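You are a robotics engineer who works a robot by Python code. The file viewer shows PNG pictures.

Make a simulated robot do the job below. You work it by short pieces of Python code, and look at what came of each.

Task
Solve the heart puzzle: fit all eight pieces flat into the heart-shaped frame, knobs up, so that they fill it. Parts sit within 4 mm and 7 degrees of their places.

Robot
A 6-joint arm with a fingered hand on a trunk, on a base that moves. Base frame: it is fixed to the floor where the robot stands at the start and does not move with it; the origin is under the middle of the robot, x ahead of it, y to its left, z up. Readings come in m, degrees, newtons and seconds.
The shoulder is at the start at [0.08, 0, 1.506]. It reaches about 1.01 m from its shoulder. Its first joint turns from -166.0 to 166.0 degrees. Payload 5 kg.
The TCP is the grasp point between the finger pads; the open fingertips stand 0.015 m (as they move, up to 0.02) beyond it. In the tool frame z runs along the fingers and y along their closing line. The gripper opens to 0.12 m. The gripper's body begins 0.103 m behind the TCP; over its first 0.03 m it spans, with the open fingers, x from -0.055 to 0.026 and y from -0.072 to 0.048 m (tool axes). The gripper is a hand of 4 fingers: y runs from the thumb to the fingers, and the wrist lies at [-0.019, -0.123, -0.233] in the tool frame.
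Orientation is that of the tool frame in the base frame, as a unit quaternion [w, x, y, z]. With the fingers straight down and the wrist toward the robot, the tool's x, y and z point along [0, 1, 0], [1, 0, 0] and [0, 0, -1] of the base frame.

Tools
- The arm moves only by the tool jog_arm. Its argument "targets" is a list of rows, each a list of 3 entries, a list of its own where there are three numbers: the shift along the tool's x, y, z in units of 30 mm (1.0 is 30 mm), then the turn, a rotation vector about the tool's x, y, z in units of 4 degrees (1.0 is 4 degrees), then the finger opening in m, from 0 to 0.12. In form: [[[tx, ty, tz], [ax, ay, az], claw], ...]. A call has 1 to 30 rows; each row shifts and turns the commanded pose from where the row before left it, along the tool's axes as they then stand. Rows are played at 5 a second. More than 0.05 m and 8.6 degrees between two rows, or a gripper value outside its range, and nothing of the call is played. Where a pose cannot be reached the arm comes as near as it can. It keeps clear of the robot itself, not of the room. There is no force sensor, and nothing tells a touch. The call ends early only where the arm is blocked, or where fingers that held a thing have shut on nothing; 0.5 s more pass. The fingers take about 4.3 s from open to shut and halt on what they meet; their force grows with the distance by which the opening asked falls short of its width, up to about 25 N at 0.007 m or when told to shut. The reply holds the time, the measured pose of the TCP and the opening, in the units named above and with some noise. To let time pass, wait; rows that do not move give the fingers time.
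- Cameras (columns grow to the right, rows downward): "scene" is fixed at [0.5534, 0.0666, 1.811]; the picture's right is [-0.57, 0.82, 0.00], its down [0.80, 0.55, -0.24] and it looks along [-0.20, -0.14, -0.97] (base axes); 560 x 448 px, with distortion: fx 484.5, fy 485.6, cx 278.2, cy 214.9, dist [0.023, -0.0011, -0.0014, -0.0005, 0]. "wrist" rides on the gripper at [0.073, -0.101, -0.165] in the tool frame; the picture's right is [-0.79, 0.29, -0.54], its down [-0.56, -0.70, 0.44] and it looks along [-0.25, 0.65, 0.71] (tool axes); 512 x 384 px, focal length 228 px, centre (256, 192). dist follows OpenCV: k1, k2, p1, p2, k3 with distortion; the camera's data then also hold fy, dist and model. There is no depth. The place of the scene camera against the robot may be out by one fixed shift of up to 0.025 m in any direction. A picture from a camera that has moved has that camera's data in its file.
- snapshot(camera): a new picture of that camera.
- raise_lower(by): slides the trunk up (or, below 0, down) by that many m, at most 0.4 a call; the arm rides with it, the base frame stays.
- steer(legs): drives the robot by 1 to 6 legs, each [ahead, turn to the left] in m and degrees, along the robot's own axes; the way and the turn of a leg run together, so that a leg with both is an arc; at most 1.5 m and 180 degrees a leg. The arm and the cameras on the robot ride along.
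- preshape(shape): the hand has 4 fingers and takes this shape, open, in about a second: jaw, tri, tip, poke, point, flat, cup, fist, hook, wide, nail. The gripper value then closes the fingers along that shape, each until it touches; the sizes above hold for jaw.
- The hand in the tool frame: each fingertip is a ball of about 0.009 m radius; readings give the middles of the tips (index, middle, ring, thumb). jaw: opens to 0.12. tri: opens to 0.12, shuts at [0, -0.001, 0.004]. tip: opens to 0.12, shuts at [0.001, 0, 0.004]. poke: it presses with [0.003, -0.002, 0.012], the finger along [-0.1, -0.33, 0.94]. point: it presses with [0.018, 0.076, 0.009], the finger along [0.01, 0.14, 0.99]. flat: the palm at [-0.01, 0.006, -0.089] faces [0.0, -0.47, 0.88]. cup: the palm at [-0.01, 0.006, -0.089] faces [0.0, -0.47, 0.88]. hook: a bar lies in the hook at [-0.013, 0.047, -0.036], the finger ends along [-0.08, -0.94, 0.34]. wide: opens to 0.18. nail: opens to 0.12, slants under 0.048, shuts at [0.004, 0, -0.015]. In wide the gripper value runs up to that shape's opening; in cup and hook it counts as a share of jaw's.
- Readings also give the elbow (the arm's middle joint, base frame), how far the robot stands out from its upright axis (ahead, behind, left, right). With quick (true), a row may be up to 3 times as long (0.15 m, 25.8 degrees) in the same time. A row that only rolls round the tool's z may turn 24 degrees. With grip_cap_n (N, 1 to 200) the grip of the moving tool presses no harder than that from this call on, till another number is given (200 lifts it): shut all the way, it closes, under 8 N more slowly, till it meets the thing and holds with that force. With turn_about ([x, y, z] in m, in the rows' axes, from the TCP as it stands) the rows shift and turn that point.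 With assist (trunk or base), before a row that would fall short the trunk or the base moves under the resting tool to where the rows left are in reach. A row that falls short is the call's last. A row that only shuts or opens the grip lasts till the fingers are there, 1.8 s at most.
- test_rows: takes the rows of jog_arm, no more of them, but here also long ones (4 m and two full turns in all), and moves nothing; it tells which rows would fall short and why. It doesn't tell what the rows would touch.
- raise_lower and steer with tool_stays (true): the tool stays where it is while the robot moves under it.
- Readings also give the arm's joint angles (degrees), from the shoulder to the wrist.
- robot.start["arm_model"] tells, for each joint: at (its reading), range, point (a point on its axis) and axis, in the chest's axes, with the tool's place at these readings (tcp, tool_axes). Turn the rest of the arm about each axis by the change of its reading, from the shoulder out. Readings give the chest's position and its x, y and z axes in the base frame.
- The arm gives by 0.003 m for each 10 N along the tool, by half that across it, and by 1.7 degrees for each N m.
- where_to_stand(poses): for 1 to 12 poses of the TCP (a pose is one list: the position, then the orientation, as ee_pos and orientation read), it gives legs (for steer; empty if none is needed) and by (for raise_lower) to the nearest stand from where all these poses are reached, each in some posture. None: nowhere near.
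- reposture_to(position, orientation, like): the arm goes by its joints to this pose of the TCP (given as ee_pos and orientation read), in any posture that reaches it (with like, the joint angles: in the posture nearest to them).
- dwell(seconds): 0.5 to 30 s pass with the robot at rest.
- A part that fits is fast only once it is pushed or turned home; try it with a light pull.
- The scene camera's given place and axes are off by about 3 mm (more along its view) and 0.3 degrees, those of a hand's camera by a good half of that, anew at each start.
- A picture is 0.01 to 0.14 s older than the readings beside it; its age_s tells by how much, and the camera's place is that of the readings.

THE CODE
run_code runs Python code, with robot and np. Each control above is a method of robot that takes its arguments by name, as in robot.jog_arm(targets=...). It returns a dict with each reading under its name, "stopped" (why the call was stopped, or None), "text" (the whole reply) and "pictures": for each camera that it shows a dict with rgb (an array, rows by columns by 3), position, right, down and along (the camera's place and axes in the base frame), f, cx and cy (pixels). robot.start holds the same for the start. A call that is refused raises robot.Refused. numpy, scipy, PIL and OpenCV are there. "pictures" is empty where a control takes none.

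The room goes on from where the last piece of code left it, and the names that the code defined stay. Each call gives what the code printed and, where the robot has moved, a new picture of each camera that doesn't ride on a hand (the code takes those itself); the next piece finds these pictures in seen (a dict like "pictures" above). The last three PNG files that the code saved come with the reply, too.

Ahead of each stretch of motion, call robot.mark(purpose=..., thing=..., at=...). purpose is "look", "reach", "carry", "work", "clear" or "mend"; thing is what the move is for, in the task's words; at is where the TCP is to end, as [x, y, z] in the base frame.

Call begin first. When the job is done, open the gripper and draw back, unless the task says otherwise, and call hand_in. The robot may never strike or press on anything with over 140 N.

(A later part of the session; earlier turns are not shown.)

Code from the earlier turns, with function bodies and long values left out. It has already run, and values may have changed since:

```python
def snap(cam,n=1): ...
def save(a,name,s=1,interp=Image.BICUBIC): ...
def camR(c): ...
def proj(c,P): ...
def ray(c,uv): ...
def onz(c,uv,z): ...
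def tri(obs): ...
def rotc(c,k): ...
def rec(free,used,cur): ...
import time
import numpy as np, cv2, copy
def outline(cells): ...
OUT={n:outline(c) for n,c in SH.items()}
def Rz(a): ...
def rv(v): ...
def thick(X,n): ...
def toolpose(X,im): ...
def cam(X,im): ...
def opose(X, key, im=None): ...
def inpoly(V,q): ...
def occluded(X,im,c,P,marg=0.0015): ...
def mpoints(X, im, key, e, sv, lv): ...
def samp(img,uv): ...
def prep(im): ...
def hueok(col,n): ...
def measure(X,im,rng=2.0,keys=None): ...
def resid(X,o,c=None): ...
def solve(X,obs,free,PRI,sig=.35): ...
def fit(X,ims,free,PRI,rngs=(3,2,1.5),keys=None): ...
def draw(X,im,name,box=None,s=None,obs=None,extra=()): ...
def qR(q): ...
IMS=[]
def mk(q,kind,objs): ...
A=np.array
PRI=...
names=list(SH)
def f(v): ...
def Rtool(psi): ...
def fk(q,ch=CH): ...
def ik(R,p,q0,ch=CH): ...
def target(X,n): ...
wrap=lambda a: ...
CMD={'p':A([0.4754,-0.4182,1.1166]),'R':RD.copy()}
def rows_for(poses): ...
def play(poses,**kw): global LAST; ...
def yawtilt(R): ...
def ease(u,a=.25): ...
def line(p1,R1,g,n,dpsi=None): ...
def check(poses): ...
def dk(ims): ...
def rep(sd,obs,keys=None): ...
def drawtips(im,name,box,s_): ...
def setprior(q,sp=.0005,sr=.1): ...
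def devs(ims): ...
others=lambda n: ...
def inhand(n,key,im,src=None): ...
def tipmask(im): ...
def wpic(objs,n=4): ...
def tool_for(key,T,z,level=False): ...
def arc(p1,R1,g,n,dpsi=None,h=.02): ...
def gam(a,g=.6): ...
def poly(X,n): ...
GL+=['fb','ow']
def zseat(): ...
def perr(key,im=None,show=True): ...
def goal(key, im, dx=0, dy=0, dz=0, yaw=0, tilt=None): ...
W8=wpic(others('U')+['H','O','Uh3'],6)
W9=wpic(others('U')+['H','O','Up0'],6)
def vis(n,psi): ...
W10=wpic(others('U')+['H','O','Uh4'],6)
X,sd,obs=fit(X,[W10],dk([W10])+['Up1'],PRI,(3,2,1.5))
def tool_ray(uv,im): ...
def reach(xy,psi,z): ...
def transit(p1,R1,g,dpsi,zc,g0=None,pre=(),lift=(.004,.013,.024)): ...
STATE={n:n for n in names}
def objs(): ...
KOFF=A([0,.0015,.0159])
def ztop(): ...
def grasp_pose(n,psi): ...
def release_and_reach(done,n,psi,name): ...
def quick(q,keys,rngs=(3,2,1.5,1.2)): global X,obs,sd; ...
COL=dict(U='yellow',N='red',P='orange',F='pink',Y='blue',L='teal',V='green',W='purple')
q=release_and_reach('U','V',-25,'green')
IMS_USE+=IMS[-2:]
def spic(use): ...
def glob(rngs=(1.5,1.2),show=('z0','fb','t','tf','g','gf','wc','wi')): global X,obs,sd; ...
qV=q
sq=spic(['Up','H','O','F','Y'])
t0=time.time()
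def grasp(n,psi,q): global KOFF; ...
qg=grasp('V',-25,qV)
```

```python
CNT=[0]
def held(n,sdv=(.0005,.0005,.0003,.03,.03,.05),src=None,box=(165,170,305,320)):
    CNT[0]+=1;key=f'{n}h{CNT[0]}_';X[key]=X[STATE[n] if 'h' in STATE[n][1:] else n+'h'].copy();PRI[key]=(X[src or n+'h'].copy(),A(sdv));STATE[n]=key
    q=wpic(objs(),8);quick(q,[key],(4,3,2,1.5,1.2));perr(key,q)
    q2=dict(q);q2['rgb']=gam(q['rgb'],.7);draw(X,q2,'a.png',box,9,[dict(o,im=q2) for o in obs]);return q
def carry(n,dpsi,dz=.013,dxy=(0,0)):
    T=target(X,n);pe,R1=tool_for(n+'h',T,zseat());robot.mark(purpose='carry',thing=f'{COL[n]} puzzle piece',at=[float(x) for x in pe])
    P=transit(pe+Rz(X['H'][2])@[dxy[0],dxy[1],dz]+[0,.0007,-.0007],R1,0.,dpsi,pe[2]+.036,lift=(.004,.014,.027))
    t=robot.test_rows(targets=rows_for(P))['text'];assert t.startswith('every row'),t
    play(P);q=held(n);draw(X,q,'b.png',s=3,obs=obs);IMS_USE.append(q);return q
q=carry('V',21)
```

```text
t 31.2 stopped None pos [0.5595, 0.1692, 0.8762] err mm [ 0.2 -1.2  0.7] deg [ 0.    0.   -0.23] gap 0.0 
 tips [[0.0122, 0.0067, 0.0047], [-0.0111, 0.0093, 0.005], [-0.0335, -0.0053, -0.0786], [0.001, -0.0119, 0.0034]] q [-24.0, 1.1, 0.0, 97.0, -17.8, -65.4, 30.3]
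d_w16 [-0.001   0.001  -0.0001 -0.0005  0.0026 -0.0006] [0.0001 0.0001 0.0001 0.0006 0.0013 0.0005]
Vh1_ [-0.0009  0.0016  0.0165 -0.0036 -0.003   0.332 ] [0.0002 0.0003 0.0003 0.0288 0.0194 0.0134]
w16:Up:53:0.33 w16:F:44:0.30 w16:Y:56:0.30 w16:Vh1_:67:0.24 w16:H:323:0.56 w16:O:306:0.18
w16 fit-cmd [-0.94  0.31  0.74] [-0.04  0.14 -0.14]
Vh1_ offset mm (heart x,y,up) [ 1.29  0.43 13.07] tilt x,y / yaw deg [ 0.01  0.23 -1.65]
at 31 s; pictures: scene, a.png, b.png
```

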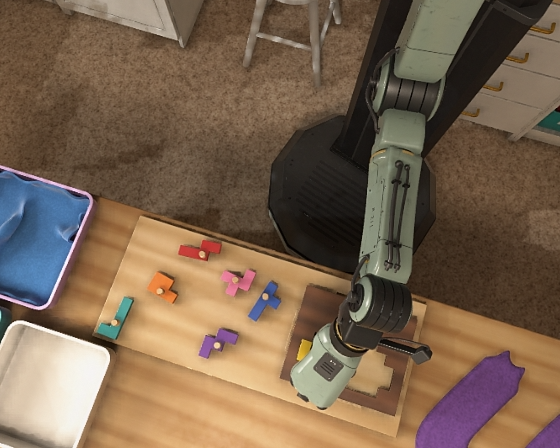

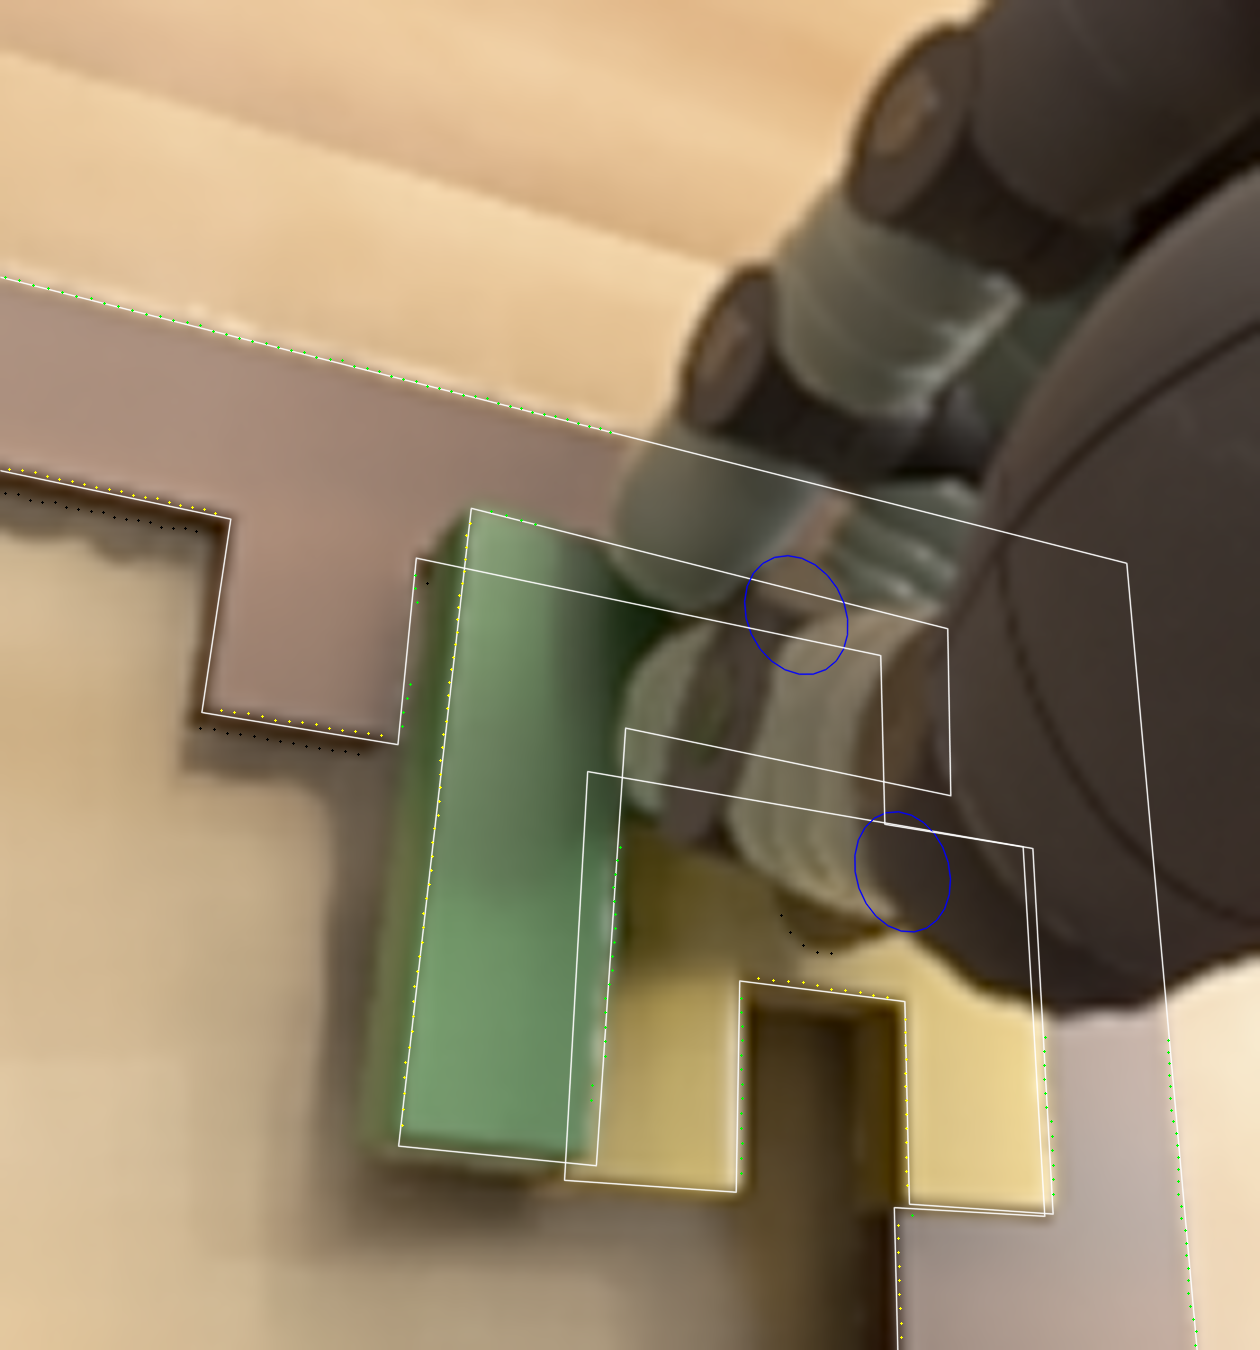

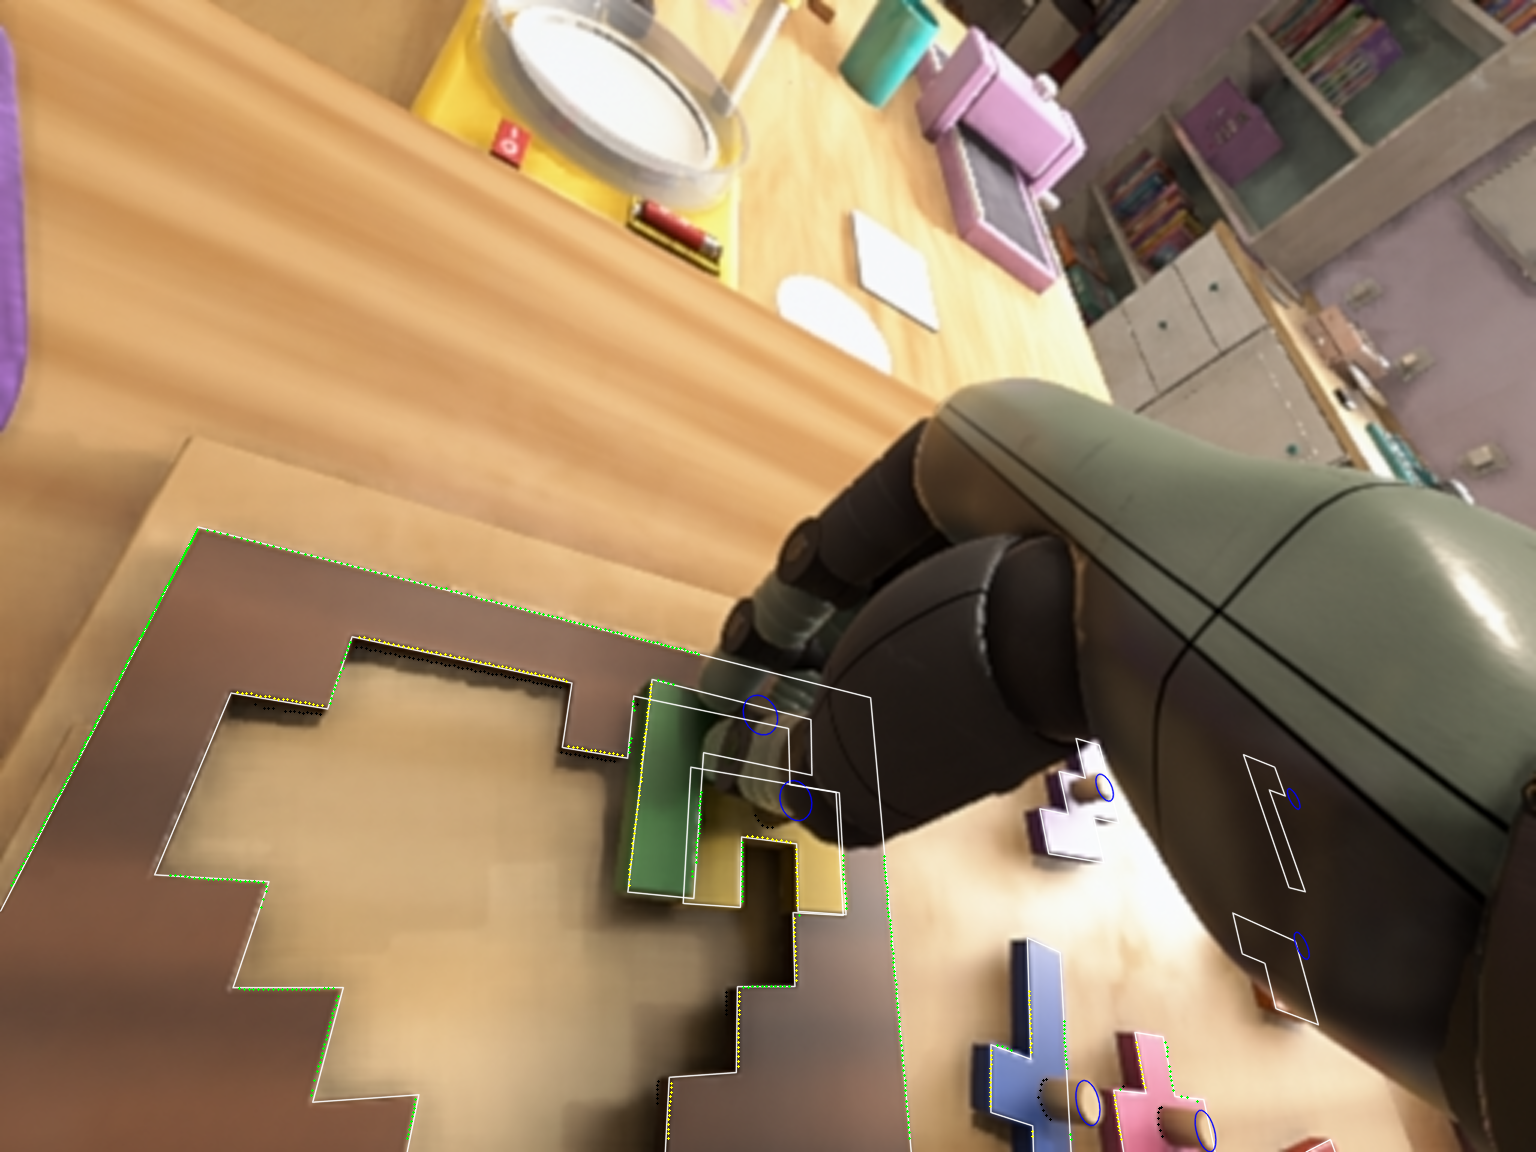

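```python
PRI['b_wrist']=(np.zeros(8),np.ones(8)*.25);PRI['b_scene']=(np.zeros(8),np.ones(8)*.25);PRI['tf']=(A([.006]),A([.001]))
glob((2,1.5,1.2));rep(sd,[o for o in obs if o['im'] is q or o['key']=='H'],['b_wrist','b_scene','gf','g','H','O','ow',STATE['V']]);perr(STATE['V'],q)
inhand('V','Vh',qg,'Vb');print(X['Vh'])
def show(q,name,box,s_,g=.7):
    q2=dict(q);q2['rgb']=gam(q['rgb'],g);draw(X,q2,name,box,s_,[dict(o,im=q2) for o in obs if o['im'] is q])
show(q,'a.png',(40,200,220,384),7)
for o in obs:
    if o['key']=='H' and o['im']['kind']=='wrist':
        r_=resid(X,o);print(o['im']['id'],[(int(e),int(t),round(float(np.median(r_[(o['e']==e)&(o['ty']==t)])),2)) for e,t in sorted(set(zip(o['e'],o['ty'])))])
print(OUT['H'][0].tolist())
```

```text
{'z0': [832.88], 'fb': [5.62], 't': [8.52], 'tf': [6.3], 'g': [0.55], 'gf': [0.33], 'wc': [-0.68, -1.52, 1.14, 0.17, -2.16, 1.19], 'wi': [1.05, 2.07, 4.96, -1.93]}
Up offset mm (heart x,y,up) [-0.12  0.32  0.  ] tilt x,y / yaw deg [ 0.    0.   -0.38]
b_wrist [ 0.1041  0.0237  0.0624  0.0305 -0.1293  0.2876  0.4159  0.4038] [0.0635 0.0654 0.1087 0.1799 0.1401 0.1384 0.092  0.1429]
b_scene [ 0.0799  0.      0.     -0.0625 -0.1259  0.144   0.      0.    ] [0.0456 0.25   0.25   0.1237 0.1485 0.0691 0.25   0.25  ]
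gf [0.0003] [0.0001]
g [0.0006] [0.]
H [0.4348 0.171  1.8707] [0.0003 0.0003 0.0013]
O [0.492  0.1886 1.8686] [0.0003 0.0003 0.0012]
ow [0.1095 0.0895] [0.0001 0.0001]
Vh1_ [-0.0009  0.0015  0.0165 -0.0036 -0.008   0.3312] [0.0003 0.0004 0.0003 0.0287 0.0198 0.0134]
s0:H:117:0.26 w7:H:271:0.21 w8:H:273:0.20 w12:H:243:0.21 s14:H:118:0.25 w16:Up:52:0.25 w16:F:45:0.29 w16:Y:58:0.29 w16:Vh1_:69:0.28 w16:H:349:0.32 w16:O:307:0.13
Vh1_ offset mm (heart x,y,up) [ 0.76  0.52 12.59] tilt x,y / yaw deg [-0.07  0.51 -1.71]
[-0.0012  0.0012  0.0165  0.      0.      0.3582]
w7 [(0, 1, 0.15), (0, 2, -0.32), (4, 1, 0.38), (4, 2, 0.4), (5, 0, -0.03), (6, 1, -0.01), (6, 2, 0.11), (7, 1, -0.11), (7, 2, 0.02), (8, 1, 0.19), (8, 2, -0.19), (9, 1, -0.1), (9, 2, 0.03), (10, 0, 0.16), (11, 1, -0.31), (11, 2, 0.08), (12, 0, -0.04), (13, 1, -0.21), (13, 2, 0.12), (14, 0, 0.16), (15, 1, -0.32), (15, 2, 0.02), (16, 0, 0.05), (17, 1, -0.22), (17, 2, 0.02), (18, 0, -0.65), (19, 0, -0.04), (20, 0, 0.16), (21, 0, -0.14), (22, 0, -0.03), (23, 0, -0.19), (24, 0, -0.03), (25, 0, -0.13), (26, 0, 0.03), (27, 0, -0.03)]
w8 [(0, 1, 0.14), (0, 2, -0.33), (4, 1, 0.56), (4, 2, -0.01), (7, 1, 0.19), (7, 2, -0.07), (8, 1, 0.18), (8, 2, 0.2), (9, 1, -0.11), (9, 2, 0.03), (10, 0, -0.12), (11, 1, -0.31), (11, 2, 0.03), (12, 0, 0.08), (13, 1, -0.27), (13, 2, -0.08), (14, 0, -0.03), (15, 1, -0.27), (15, 2, -0.03), (16, 0, 0.07), (17, 1, -0.23), (17, 2, -0.09), (19, 0, -0.03), (20, 0, 0.07), (21, 0, 0.06), (22, 0, -0.07), (23, 0, -0.04), (24, 0, -0.11), (25, 0, -0.14), (26, 0, 0.19), (27, 0, -0.03)]
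w12 [(6, 1, 0.28), (6, 2, 0.1), (7, 1, 0.08), (7, 2, -0.08), (8, 1, 0.38), (8, 2, 0.0), (9, 1, -0.11), (9, 2, 0.03), (10, 0, 0.07), (11, 1, -0.02), (11, 2, 0.12), (12, 0, -0.03), (13, 1, -0.42), (13, 2, 0.02), (14, 0, 0.07), (15, 1, -0.32), (15, 2, -0.08), (16, 0, 0.01), (17, 1, -0.33), (17, 2, -0.13), (19, 0, 0.07), (20, 0, 0.07), (21, 0, -0.28), (22, 0, -0.12), (23, 0, -0.03), (24, 0, -0.01), (25, 0, -0.02), (27, 0, -0.11)]
w16 [(2, 1, 0.17), (2, 2, -0.41), (3, 0, -0.55), (4, 1, 0.16), (4, 2, -0.02), (5, 1, 0.77), (5, 2, 0.39), (6, 1, 0.06), (6, 2, -0.11), (7, 0, -0.74), (8, 1, 0.16), (8, 2, -0.37), (10, 0, -0.07), (11, 0, 0.32), (12, 0, 0.03), (13, 0, -0.01), (15, 0, -0.05), (21, 1, 0.54), (21, 2, -0.17), (23, 1, 0.45), (23, 2, -0.01), (24, 0, -0.03), (25, 1, 0.36)]
[[-4.5, -5.5], [-3.5, -5.5], [-3.5, -6.5], [-0.5, -6.5], [-0.5, -5.5], [0.5, -5.5], [0.5, -6.5], [3.5, -6.5], [3.5, -5.5], [4.5, -5.5], [4.5, -3.5], [3.5, -3.5], [3.5, -2.5], [2.5, -2.5], [2.5, -1.5], [1.5, -1.5], [1.5, -0.5], [0.5, -0.5], [0.5, 0.5], [-0.5, 0.5], [-0.5, -0.5], [-1.5, -0.5], [-1.5, -1.5], [-2.5, -1.5], [-2.5, -2.5], [-3.5, -2.5], [-3.5, -3.5], [-4.5, -3.5]]
at 31 s; pictures: a.png
```

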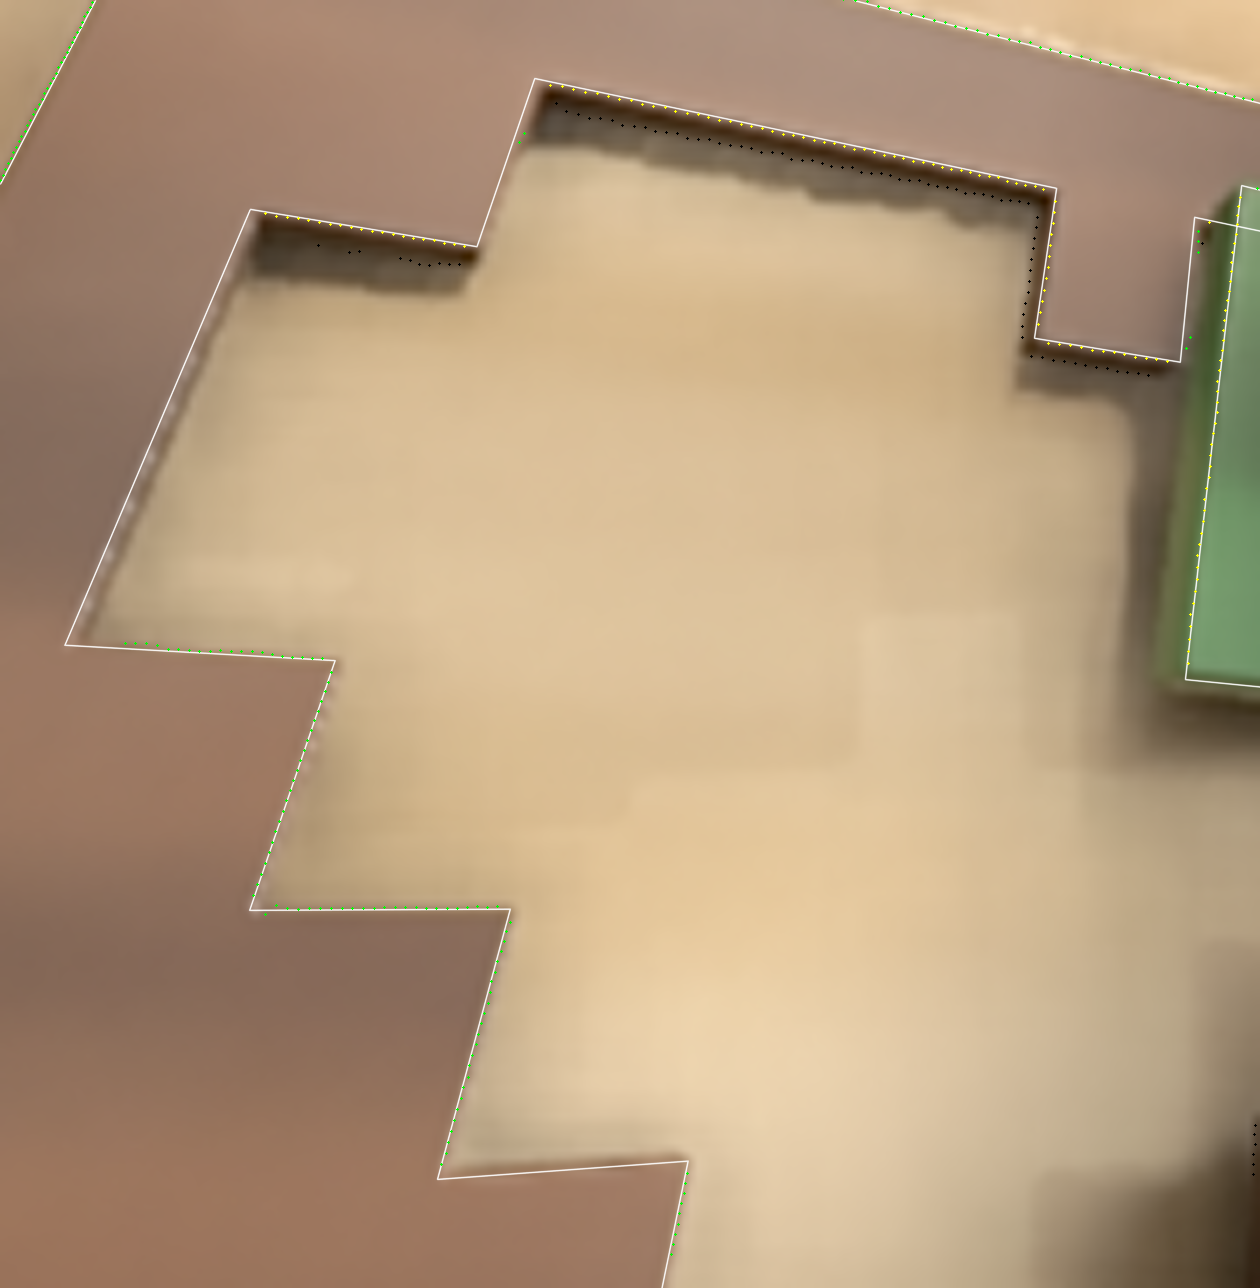

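```python
def step(n,q,dx,dy,dz,rows=2,yaw=0,tilt=None,**kw):
    p1,R1=goal(STATE[n],q,dx,dy,dz,yaw,tilt);play(line(p1,R1,0.,rows));return held(n,**kw)
q=step('V',q,0,0.1,9.8)
```

```text
t 32.0 stopped None pos [0.5602, 0.1692, 0.8732] err mm [ 0.3 -0.5  0.5] deg [ 0.08  0.08 -0.16] gap 0.0 
 tips [[0.0122, 0.0067, 0.0047], [-0.0111, 0.0093, 0.005], [-0.0335, -0.0053, -0.0786], [0.001, -0.0119, 0.0034]] q [-23.2, 0.9, 0.0, 96.7, -16.2, -64.2, 27.6]
d_w17 [-0.0008 -0.0003  0.001   0.0016 -0.0006 -0.002 ] [0.0001 0.0001 0.0001 0.0005 0.0012 0.0004]
Vh2_ [-0.001   0.0012  0.0165 -0.0057 -0.0005  0.3309] [0.0002 0.0003 0.0003 0.0288 0.0196 0.0135]
w17:Up:54:0.23 w17:F:37:0.26 w17:Y:53:0.28 w17:Vh2_:69:0.33 w17:H:323:0.28 w17:O:304:0.14
w17 fit-cmd [-0.24 -0.74  0.55] [ 0.13  0.04 -0.04]
Vh2_ offset mm (heart x,y,up) [-0.24  0.14  9.77] tilt x,y / yaw deg [-0.3   0.    0.11]
at 32 s; pictures: scene, a.png
```

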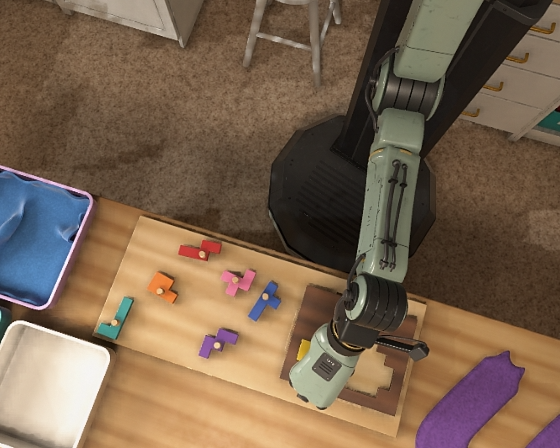

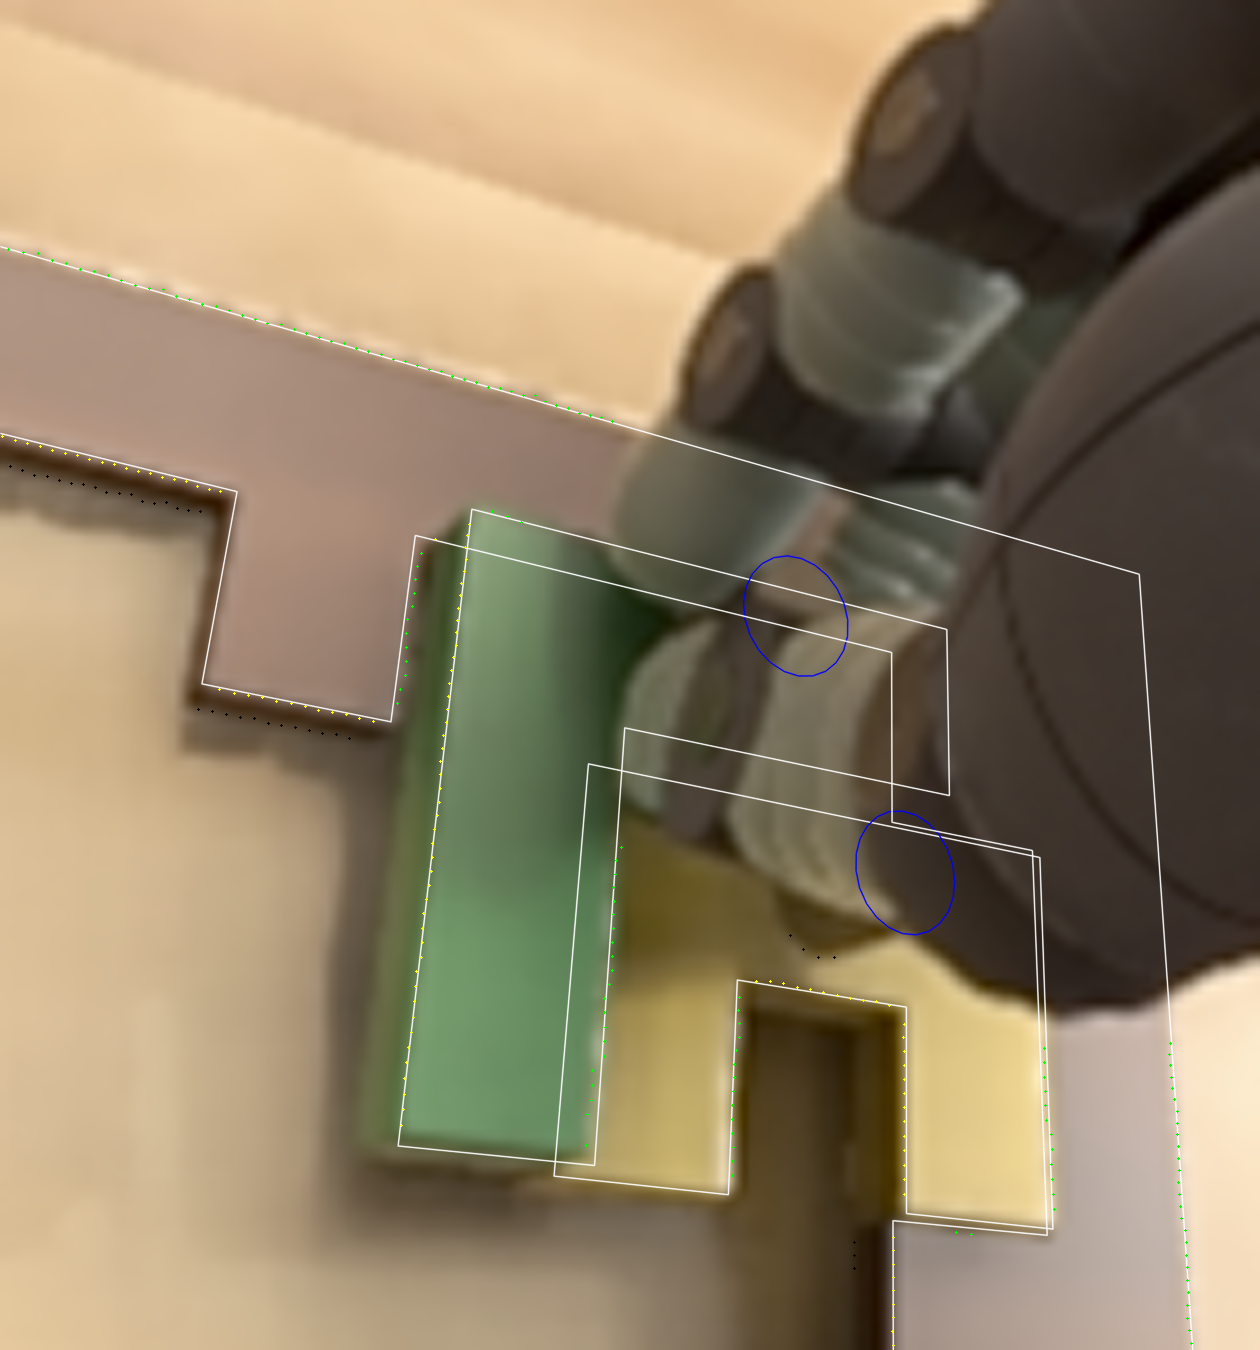

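```python
IMS_USE.append(q);ref=STATE['V']
q=step('V',q,-0.05,0.3,2.8,rows=4,src=ref,sdv=(.0005,.0005,.0006,.05,.05,.05))
```

```text
t 33.1 stopped None pos [0.5585, 0.1687, 0.8661] err mm [-1.2 -1.2  0.4] deg [ 0.08  0.08 -0.04] gap 0.0 
 tips [[0.0122, 0.0067, 0.0047], [-0.0111, 0.0093, 0.005], [-0.0335, -0.0053, -0.0786], [0.001, -0.0119, 0.0034]] q [-23.2, 1.0, 0.0, 95.5, -16.3, -63.2, 28.0]
d_w18 [ 0.0001 -0.0007 -0.0002  0.0022 -0.0012 -0.0016] [0.0001 0.     0.0001 0.0005 0.0012 0.0004]
Vh3_ [-0.001   0.001   0.0168 -0.023   0.0636  0.3465] [0.0003 0.0004 0.0005 0.0441 0.022  0.0201]
w18:Up:66:0.21 w18:F:33:0.27 w18:Y:45:0.26 w18:Vh3_:67:0.21 w18:H:341:0.34 w18:O:311:0.14
w18 fit-cmd [ 0.09 -1.15  0.64] [0.11 0.01 0.07]
Vh3_ offset mm (heart x,y,up) [ 0.64 -0.4   2.54] tilt x,y / yaw deg [-2.47 -3.11  1.  ]
at 33 s; pictures: scene, a.png
```

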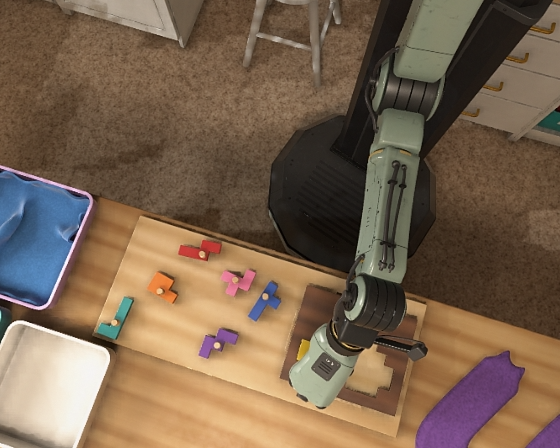

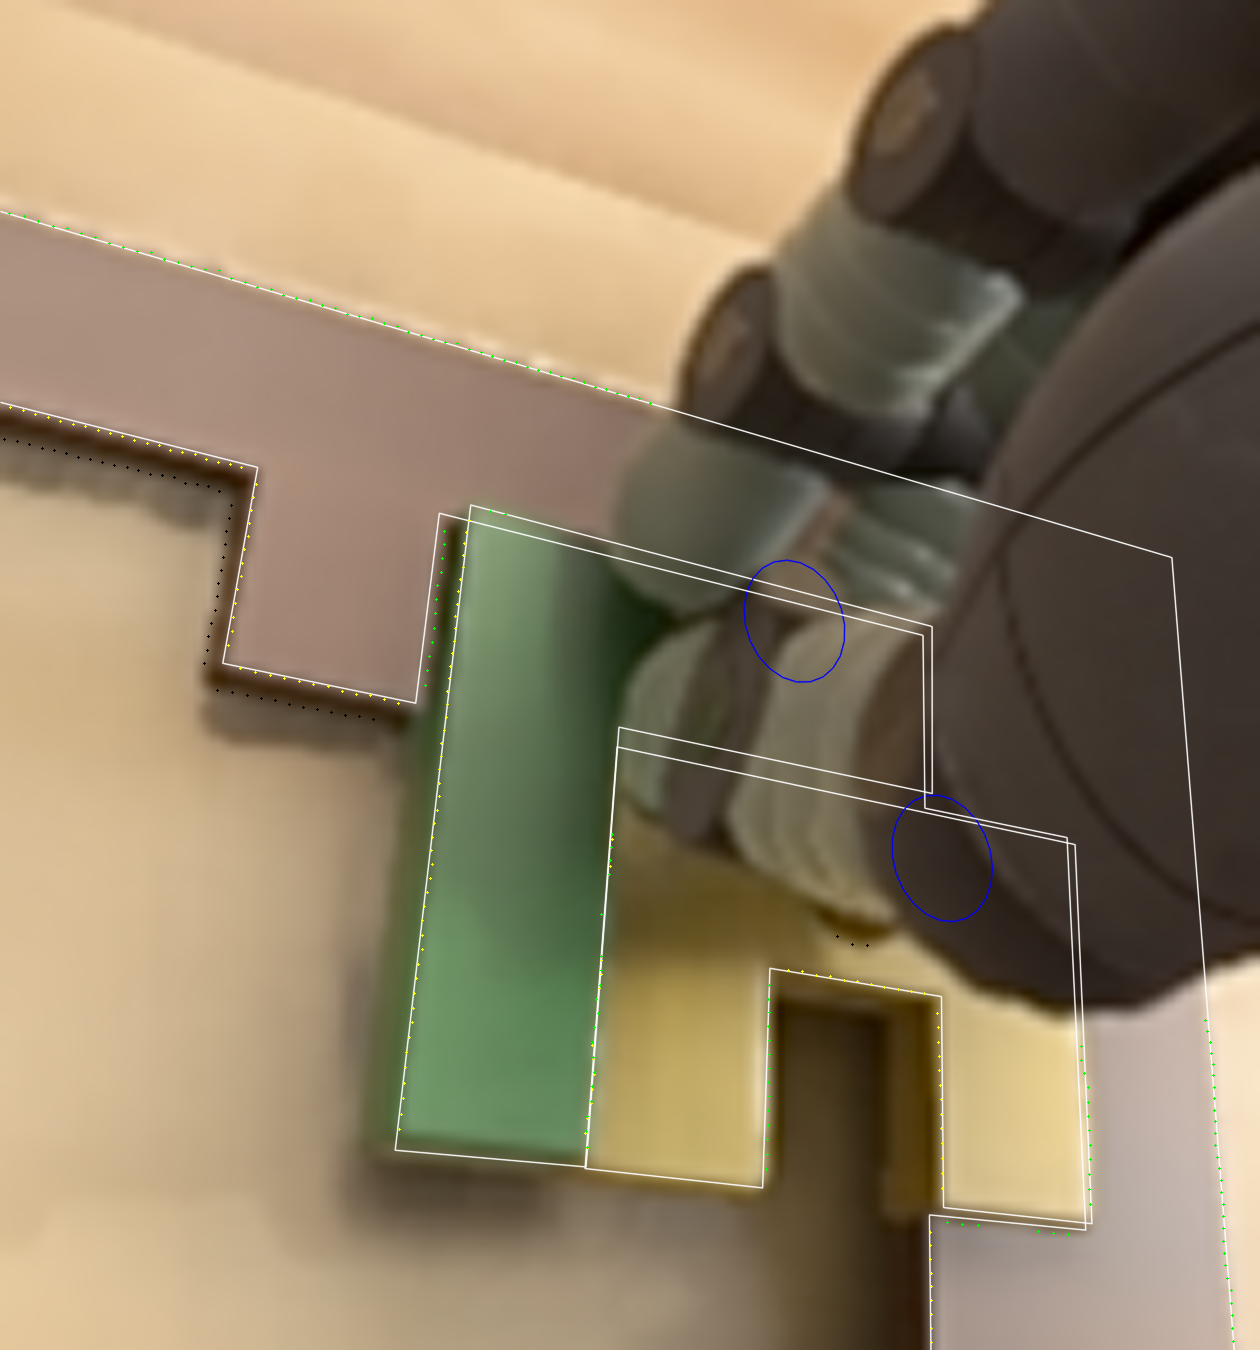

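```python
perr(ref,q)
def seat(key,q,dx,dy,dz=.7,yaw=0):
    p1,R1=goal(key,q,dx,dy,dz,yaw);play(line(p1,R1,0.,2))
def after(qh,n,use):
    IMS_USE.extend(IMS[-2:]);quick(qh,[n]);sq=spic(use);glob();rep(sd,[o for o in obs if o['im'] is qh or o['im'] is sq],[n]);devs([qh])
    draw(X,qh,'a.png',s=2,obs=obs);draw(X,sq,'b.png',(285,305,405,405),9,obs)
seat(ref,q,-0.3,0.)
qh=release_and_reach('V','Y',-85,'blue');after(qh,'Y',['W','P','L'])
```

```text
Vh2_ offset mm (heart x,y,up) [-0.55  0.09  2.89] tilt x,y / yaw deg [-0.32  0.03  0.11]
t 33.8 stopped None pos [0.5591, 0.1681, 0.8648] err mm [-0.6 -2.   1.3] deg [0.16 0.16 0.07] gap 0.0 
 tips [[0.0122, 0.0067, 0.0047], [-0.0111, 0.0093, 0.005], [-0.0335, -0.0053, -0.0786], [0.0015, -0.0118, 0.0045]] q [-23.2, 1.0, 0.0, 95.2, -16.4, -62.8, 28.1]
t 35.3 stopped None pos [0.5591, 0.1681, 0.8648] err mm [-0.6 -2.   1.3] deg [0.16 0.16 0.07] gap 0.0105 
 tips [[0.0108, 0.0154, 0.0054], [-0.0115, 0.0147, 0.0048], [-0.0328, -0.0092, -0.0681], [-0.0004, -0.016, 0.0036]] q [-23.2, 1.0, 0.0, 95.2, -16.4, -62.8, 28.1]
d_w19 [ 0.0008 -0.0013  0.0006 -0.0003 -0.0017  0.001 ] [0.0001 0.     0.0001 0.0005 0.0012 0.0004]
Vp [0.5603 0.1679 1.8591] [0.0002 0.0002 0.0063]
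w19:Up:44:0.24 w19:F:27:0.34 w19:Y:49:0.27 w19:Vp:76:0.27 w19:H:357:0.32 w19:O:302:0.13
w19 fit-cmd [ 0.2  -1.38  0.89] [0.15 0.06 0.19]
Vp offset mm (heart x,y,up) [-0.14  0.76  0.  ] tilt x,y / yaw deg [ 0.    0.   -0.67]
t 38.9 stopped None pos [0.5028, 0.0047, 0.8816] err mm [-0.2 -0.5  0.3] deg [ 0.23 -0.1   0.04] gap 0.0213 
 tips [[0.0117, 0.0211, 0.0049], [-0.0115, 0.0211, 0.0051], [-0.0332, -0.0093, -0.0656], [0.0, -0.0222, 0.0036]] q [-17.6, 4.5, 0.0, 94.0, -37.1, -104.2, 95.0]
d_w20 [-0.0005 -0.0007 -0.0002 -0.0012 -0.0023 -0.0031] [0.0001 0.     0.0002 0.0011 0.0013 0.0004]
Y [0.5028 0.0039 1.6086] [0.0002 0.0002 0.007 ]
w20:Up:50:0.15 w20:N:32:0.29 w20:P:32:0.16 w20:F:29:0.36 w20:Y:97:0.29 w20:W:140:0.59 w20:H:32:0.61 w20:O:127:0.33
w20 fit-cmd [ 0.37 -1.07 -0.28] [ 0.13 -0.07 -0.09]
{'z0': [832.72], 'fb': [5.42], 't': [8.51], 'tf': [6.38], 'g': [0.54], 'gf': [0.29], 'wc': [-0.97, -1.33, 1.49, -0.78, -2.47, 1.57], 'wi': [-0.76, 5.43, 5.57, -2.41]}
Up offset mm (heart x,y,up) [-0.05  0.26  0.  ] tilt x,y / yaw deg [ 0.    0.   -0.31]
Vp offset mm (heart x,y,up) [0.04 0.59 0.  ] tilt x,y / yaw deg [ 0.    0.   -0.51]
Y [0.503  0.0039 1.6146] [0.0002 0.0002 0.0035]
w20:Up:51:0.14 w20:N:32:0.27 w20:P:34:0.18 w20:F:30:0.34 w20:Y:97:0.26 w20:L:3:1.15 w20:W:140:0.43 w20:H:29:0.38 w20:O:120:0.26 s21:W:48:0.25 s21:P:22:0.24 s21:L:42:0.25
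w20 fit-cmd [ 0.48 -0.67 -0.09] [ 0.1  -0.09 -0.06]
at 39 s; pictures: scene, c.png, a.png, b.png
```

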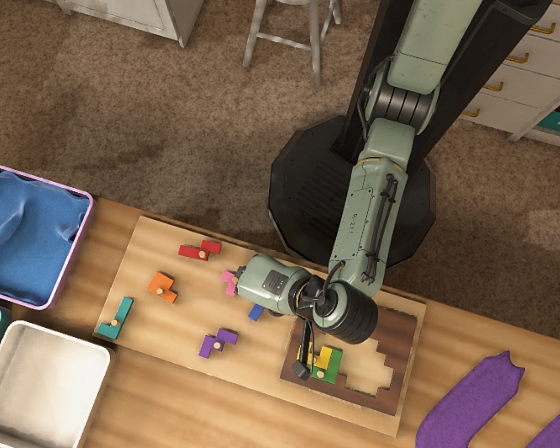

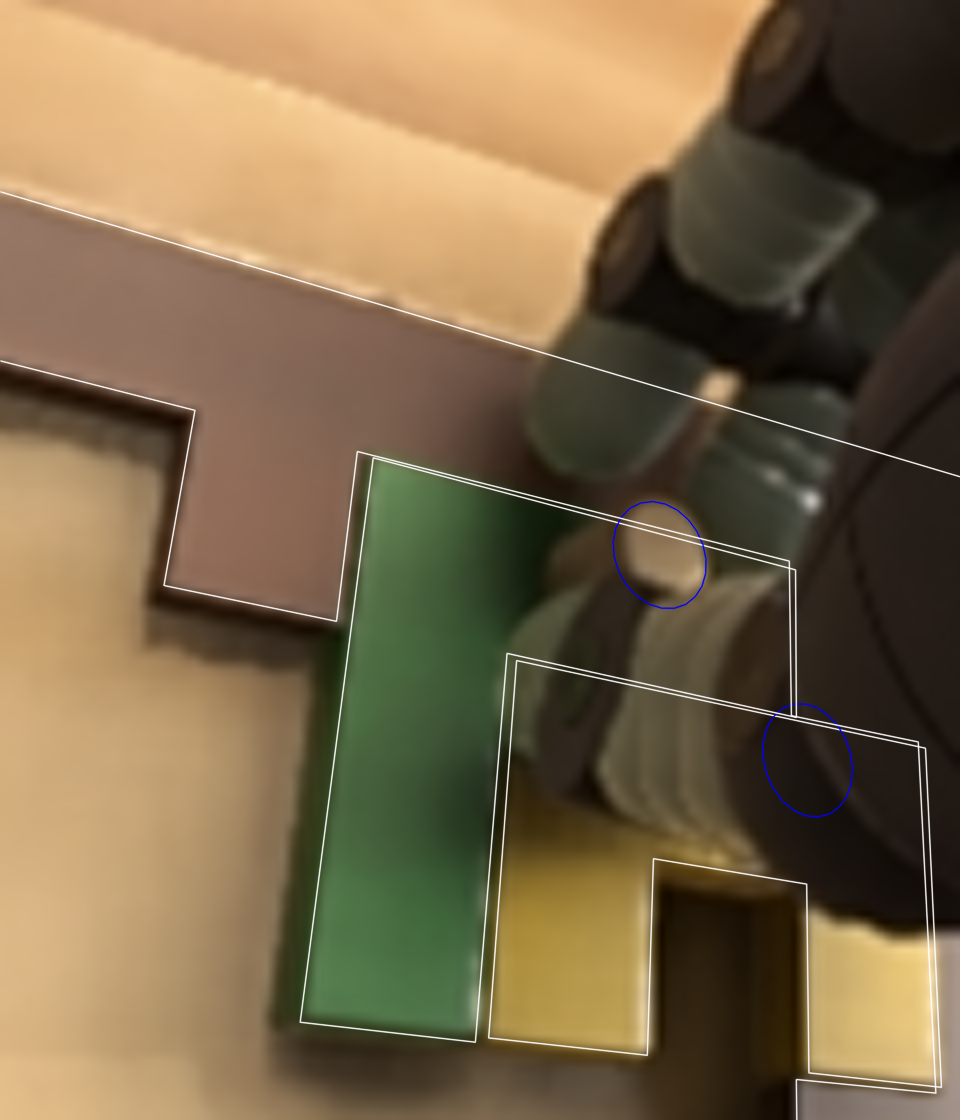

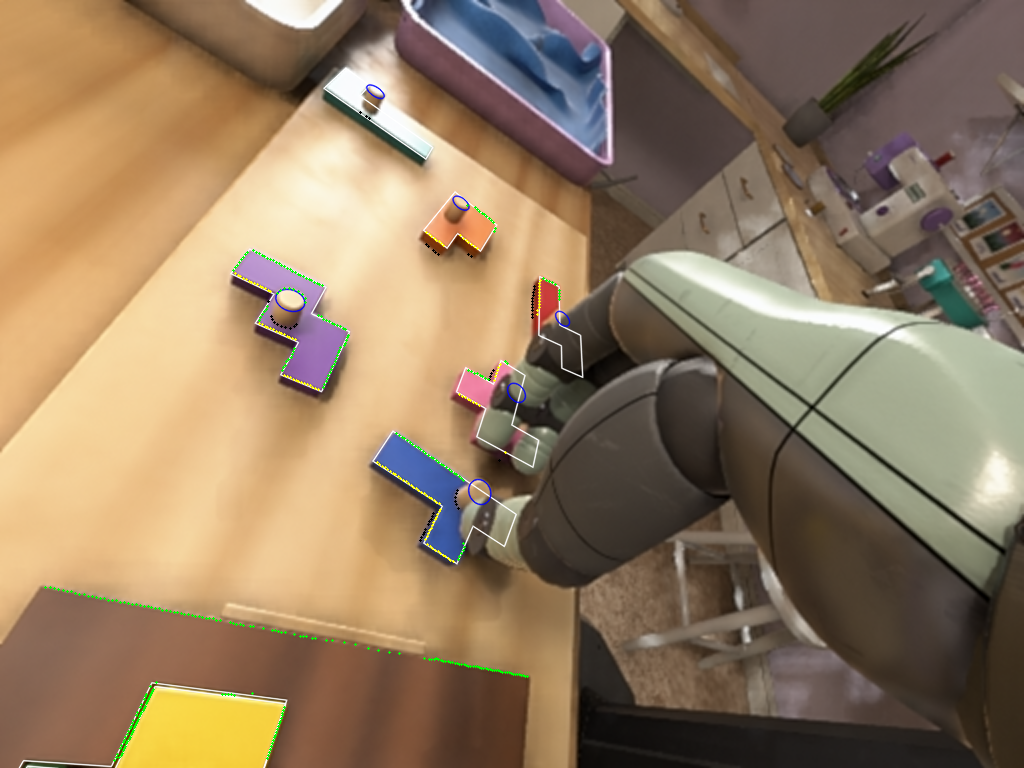

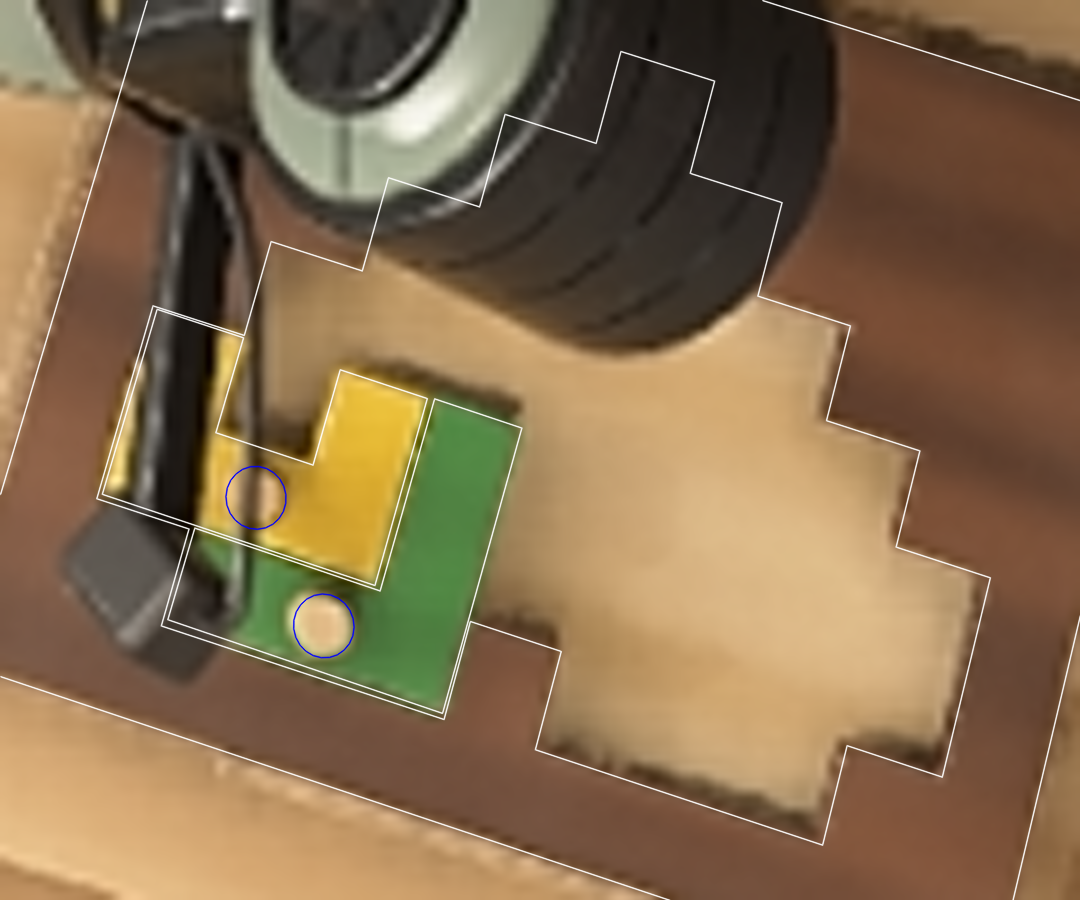

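```python
qg=grasp('Y',-85,qh)
```

```text
t 41.5 stopped None pos [0.5016, 0.0045, 0.8572] err mm [-1.  -1.4  0.8] deg [ 0.23 -0.1   0.16] gap 0.0 
 tips [[0.0124, 0.0056, 0.0049], [-0.0104, 0.0089, 0.0047], [-0.0322, -0.008, -0.0717], [0.001, -0.0115, 0.0037]] q [-17.7, 4.4, 0.0, 90.1, -36.6, -101.0, 97.5]
d_w22 [-0.0007  0.0005 -0.0001 -0.0002 -0.0012 -0.0026] [0.     0.     0.0002 0.0009 0.0014 0.0004]
Yb [0.5028 0.0025 1.5771] [0.0003 0.0002 0.0075]
w22:Up:54:0.15 w22:N:39:0.42 w22:P:36:0.20 w22:F:35:0.30 w22:Yb:67:0.28 w22:W:98:0.52 w22:H:58:0.57 w22:O:139:0.29
w22 fit-cmd [ 0.2  -0.91  1.23] [ 0.16 -0.06  0.03]
moved on closing [-0.21 -1.39 -2.15]
in hand [-0.0002  0.0024  0.0164  0.      0.      1.4894] U was [-0.0002  0.0012  0.0159  0.0232 -0.0126  1.8599]
at 41 s; pictures: scene, a.png
```

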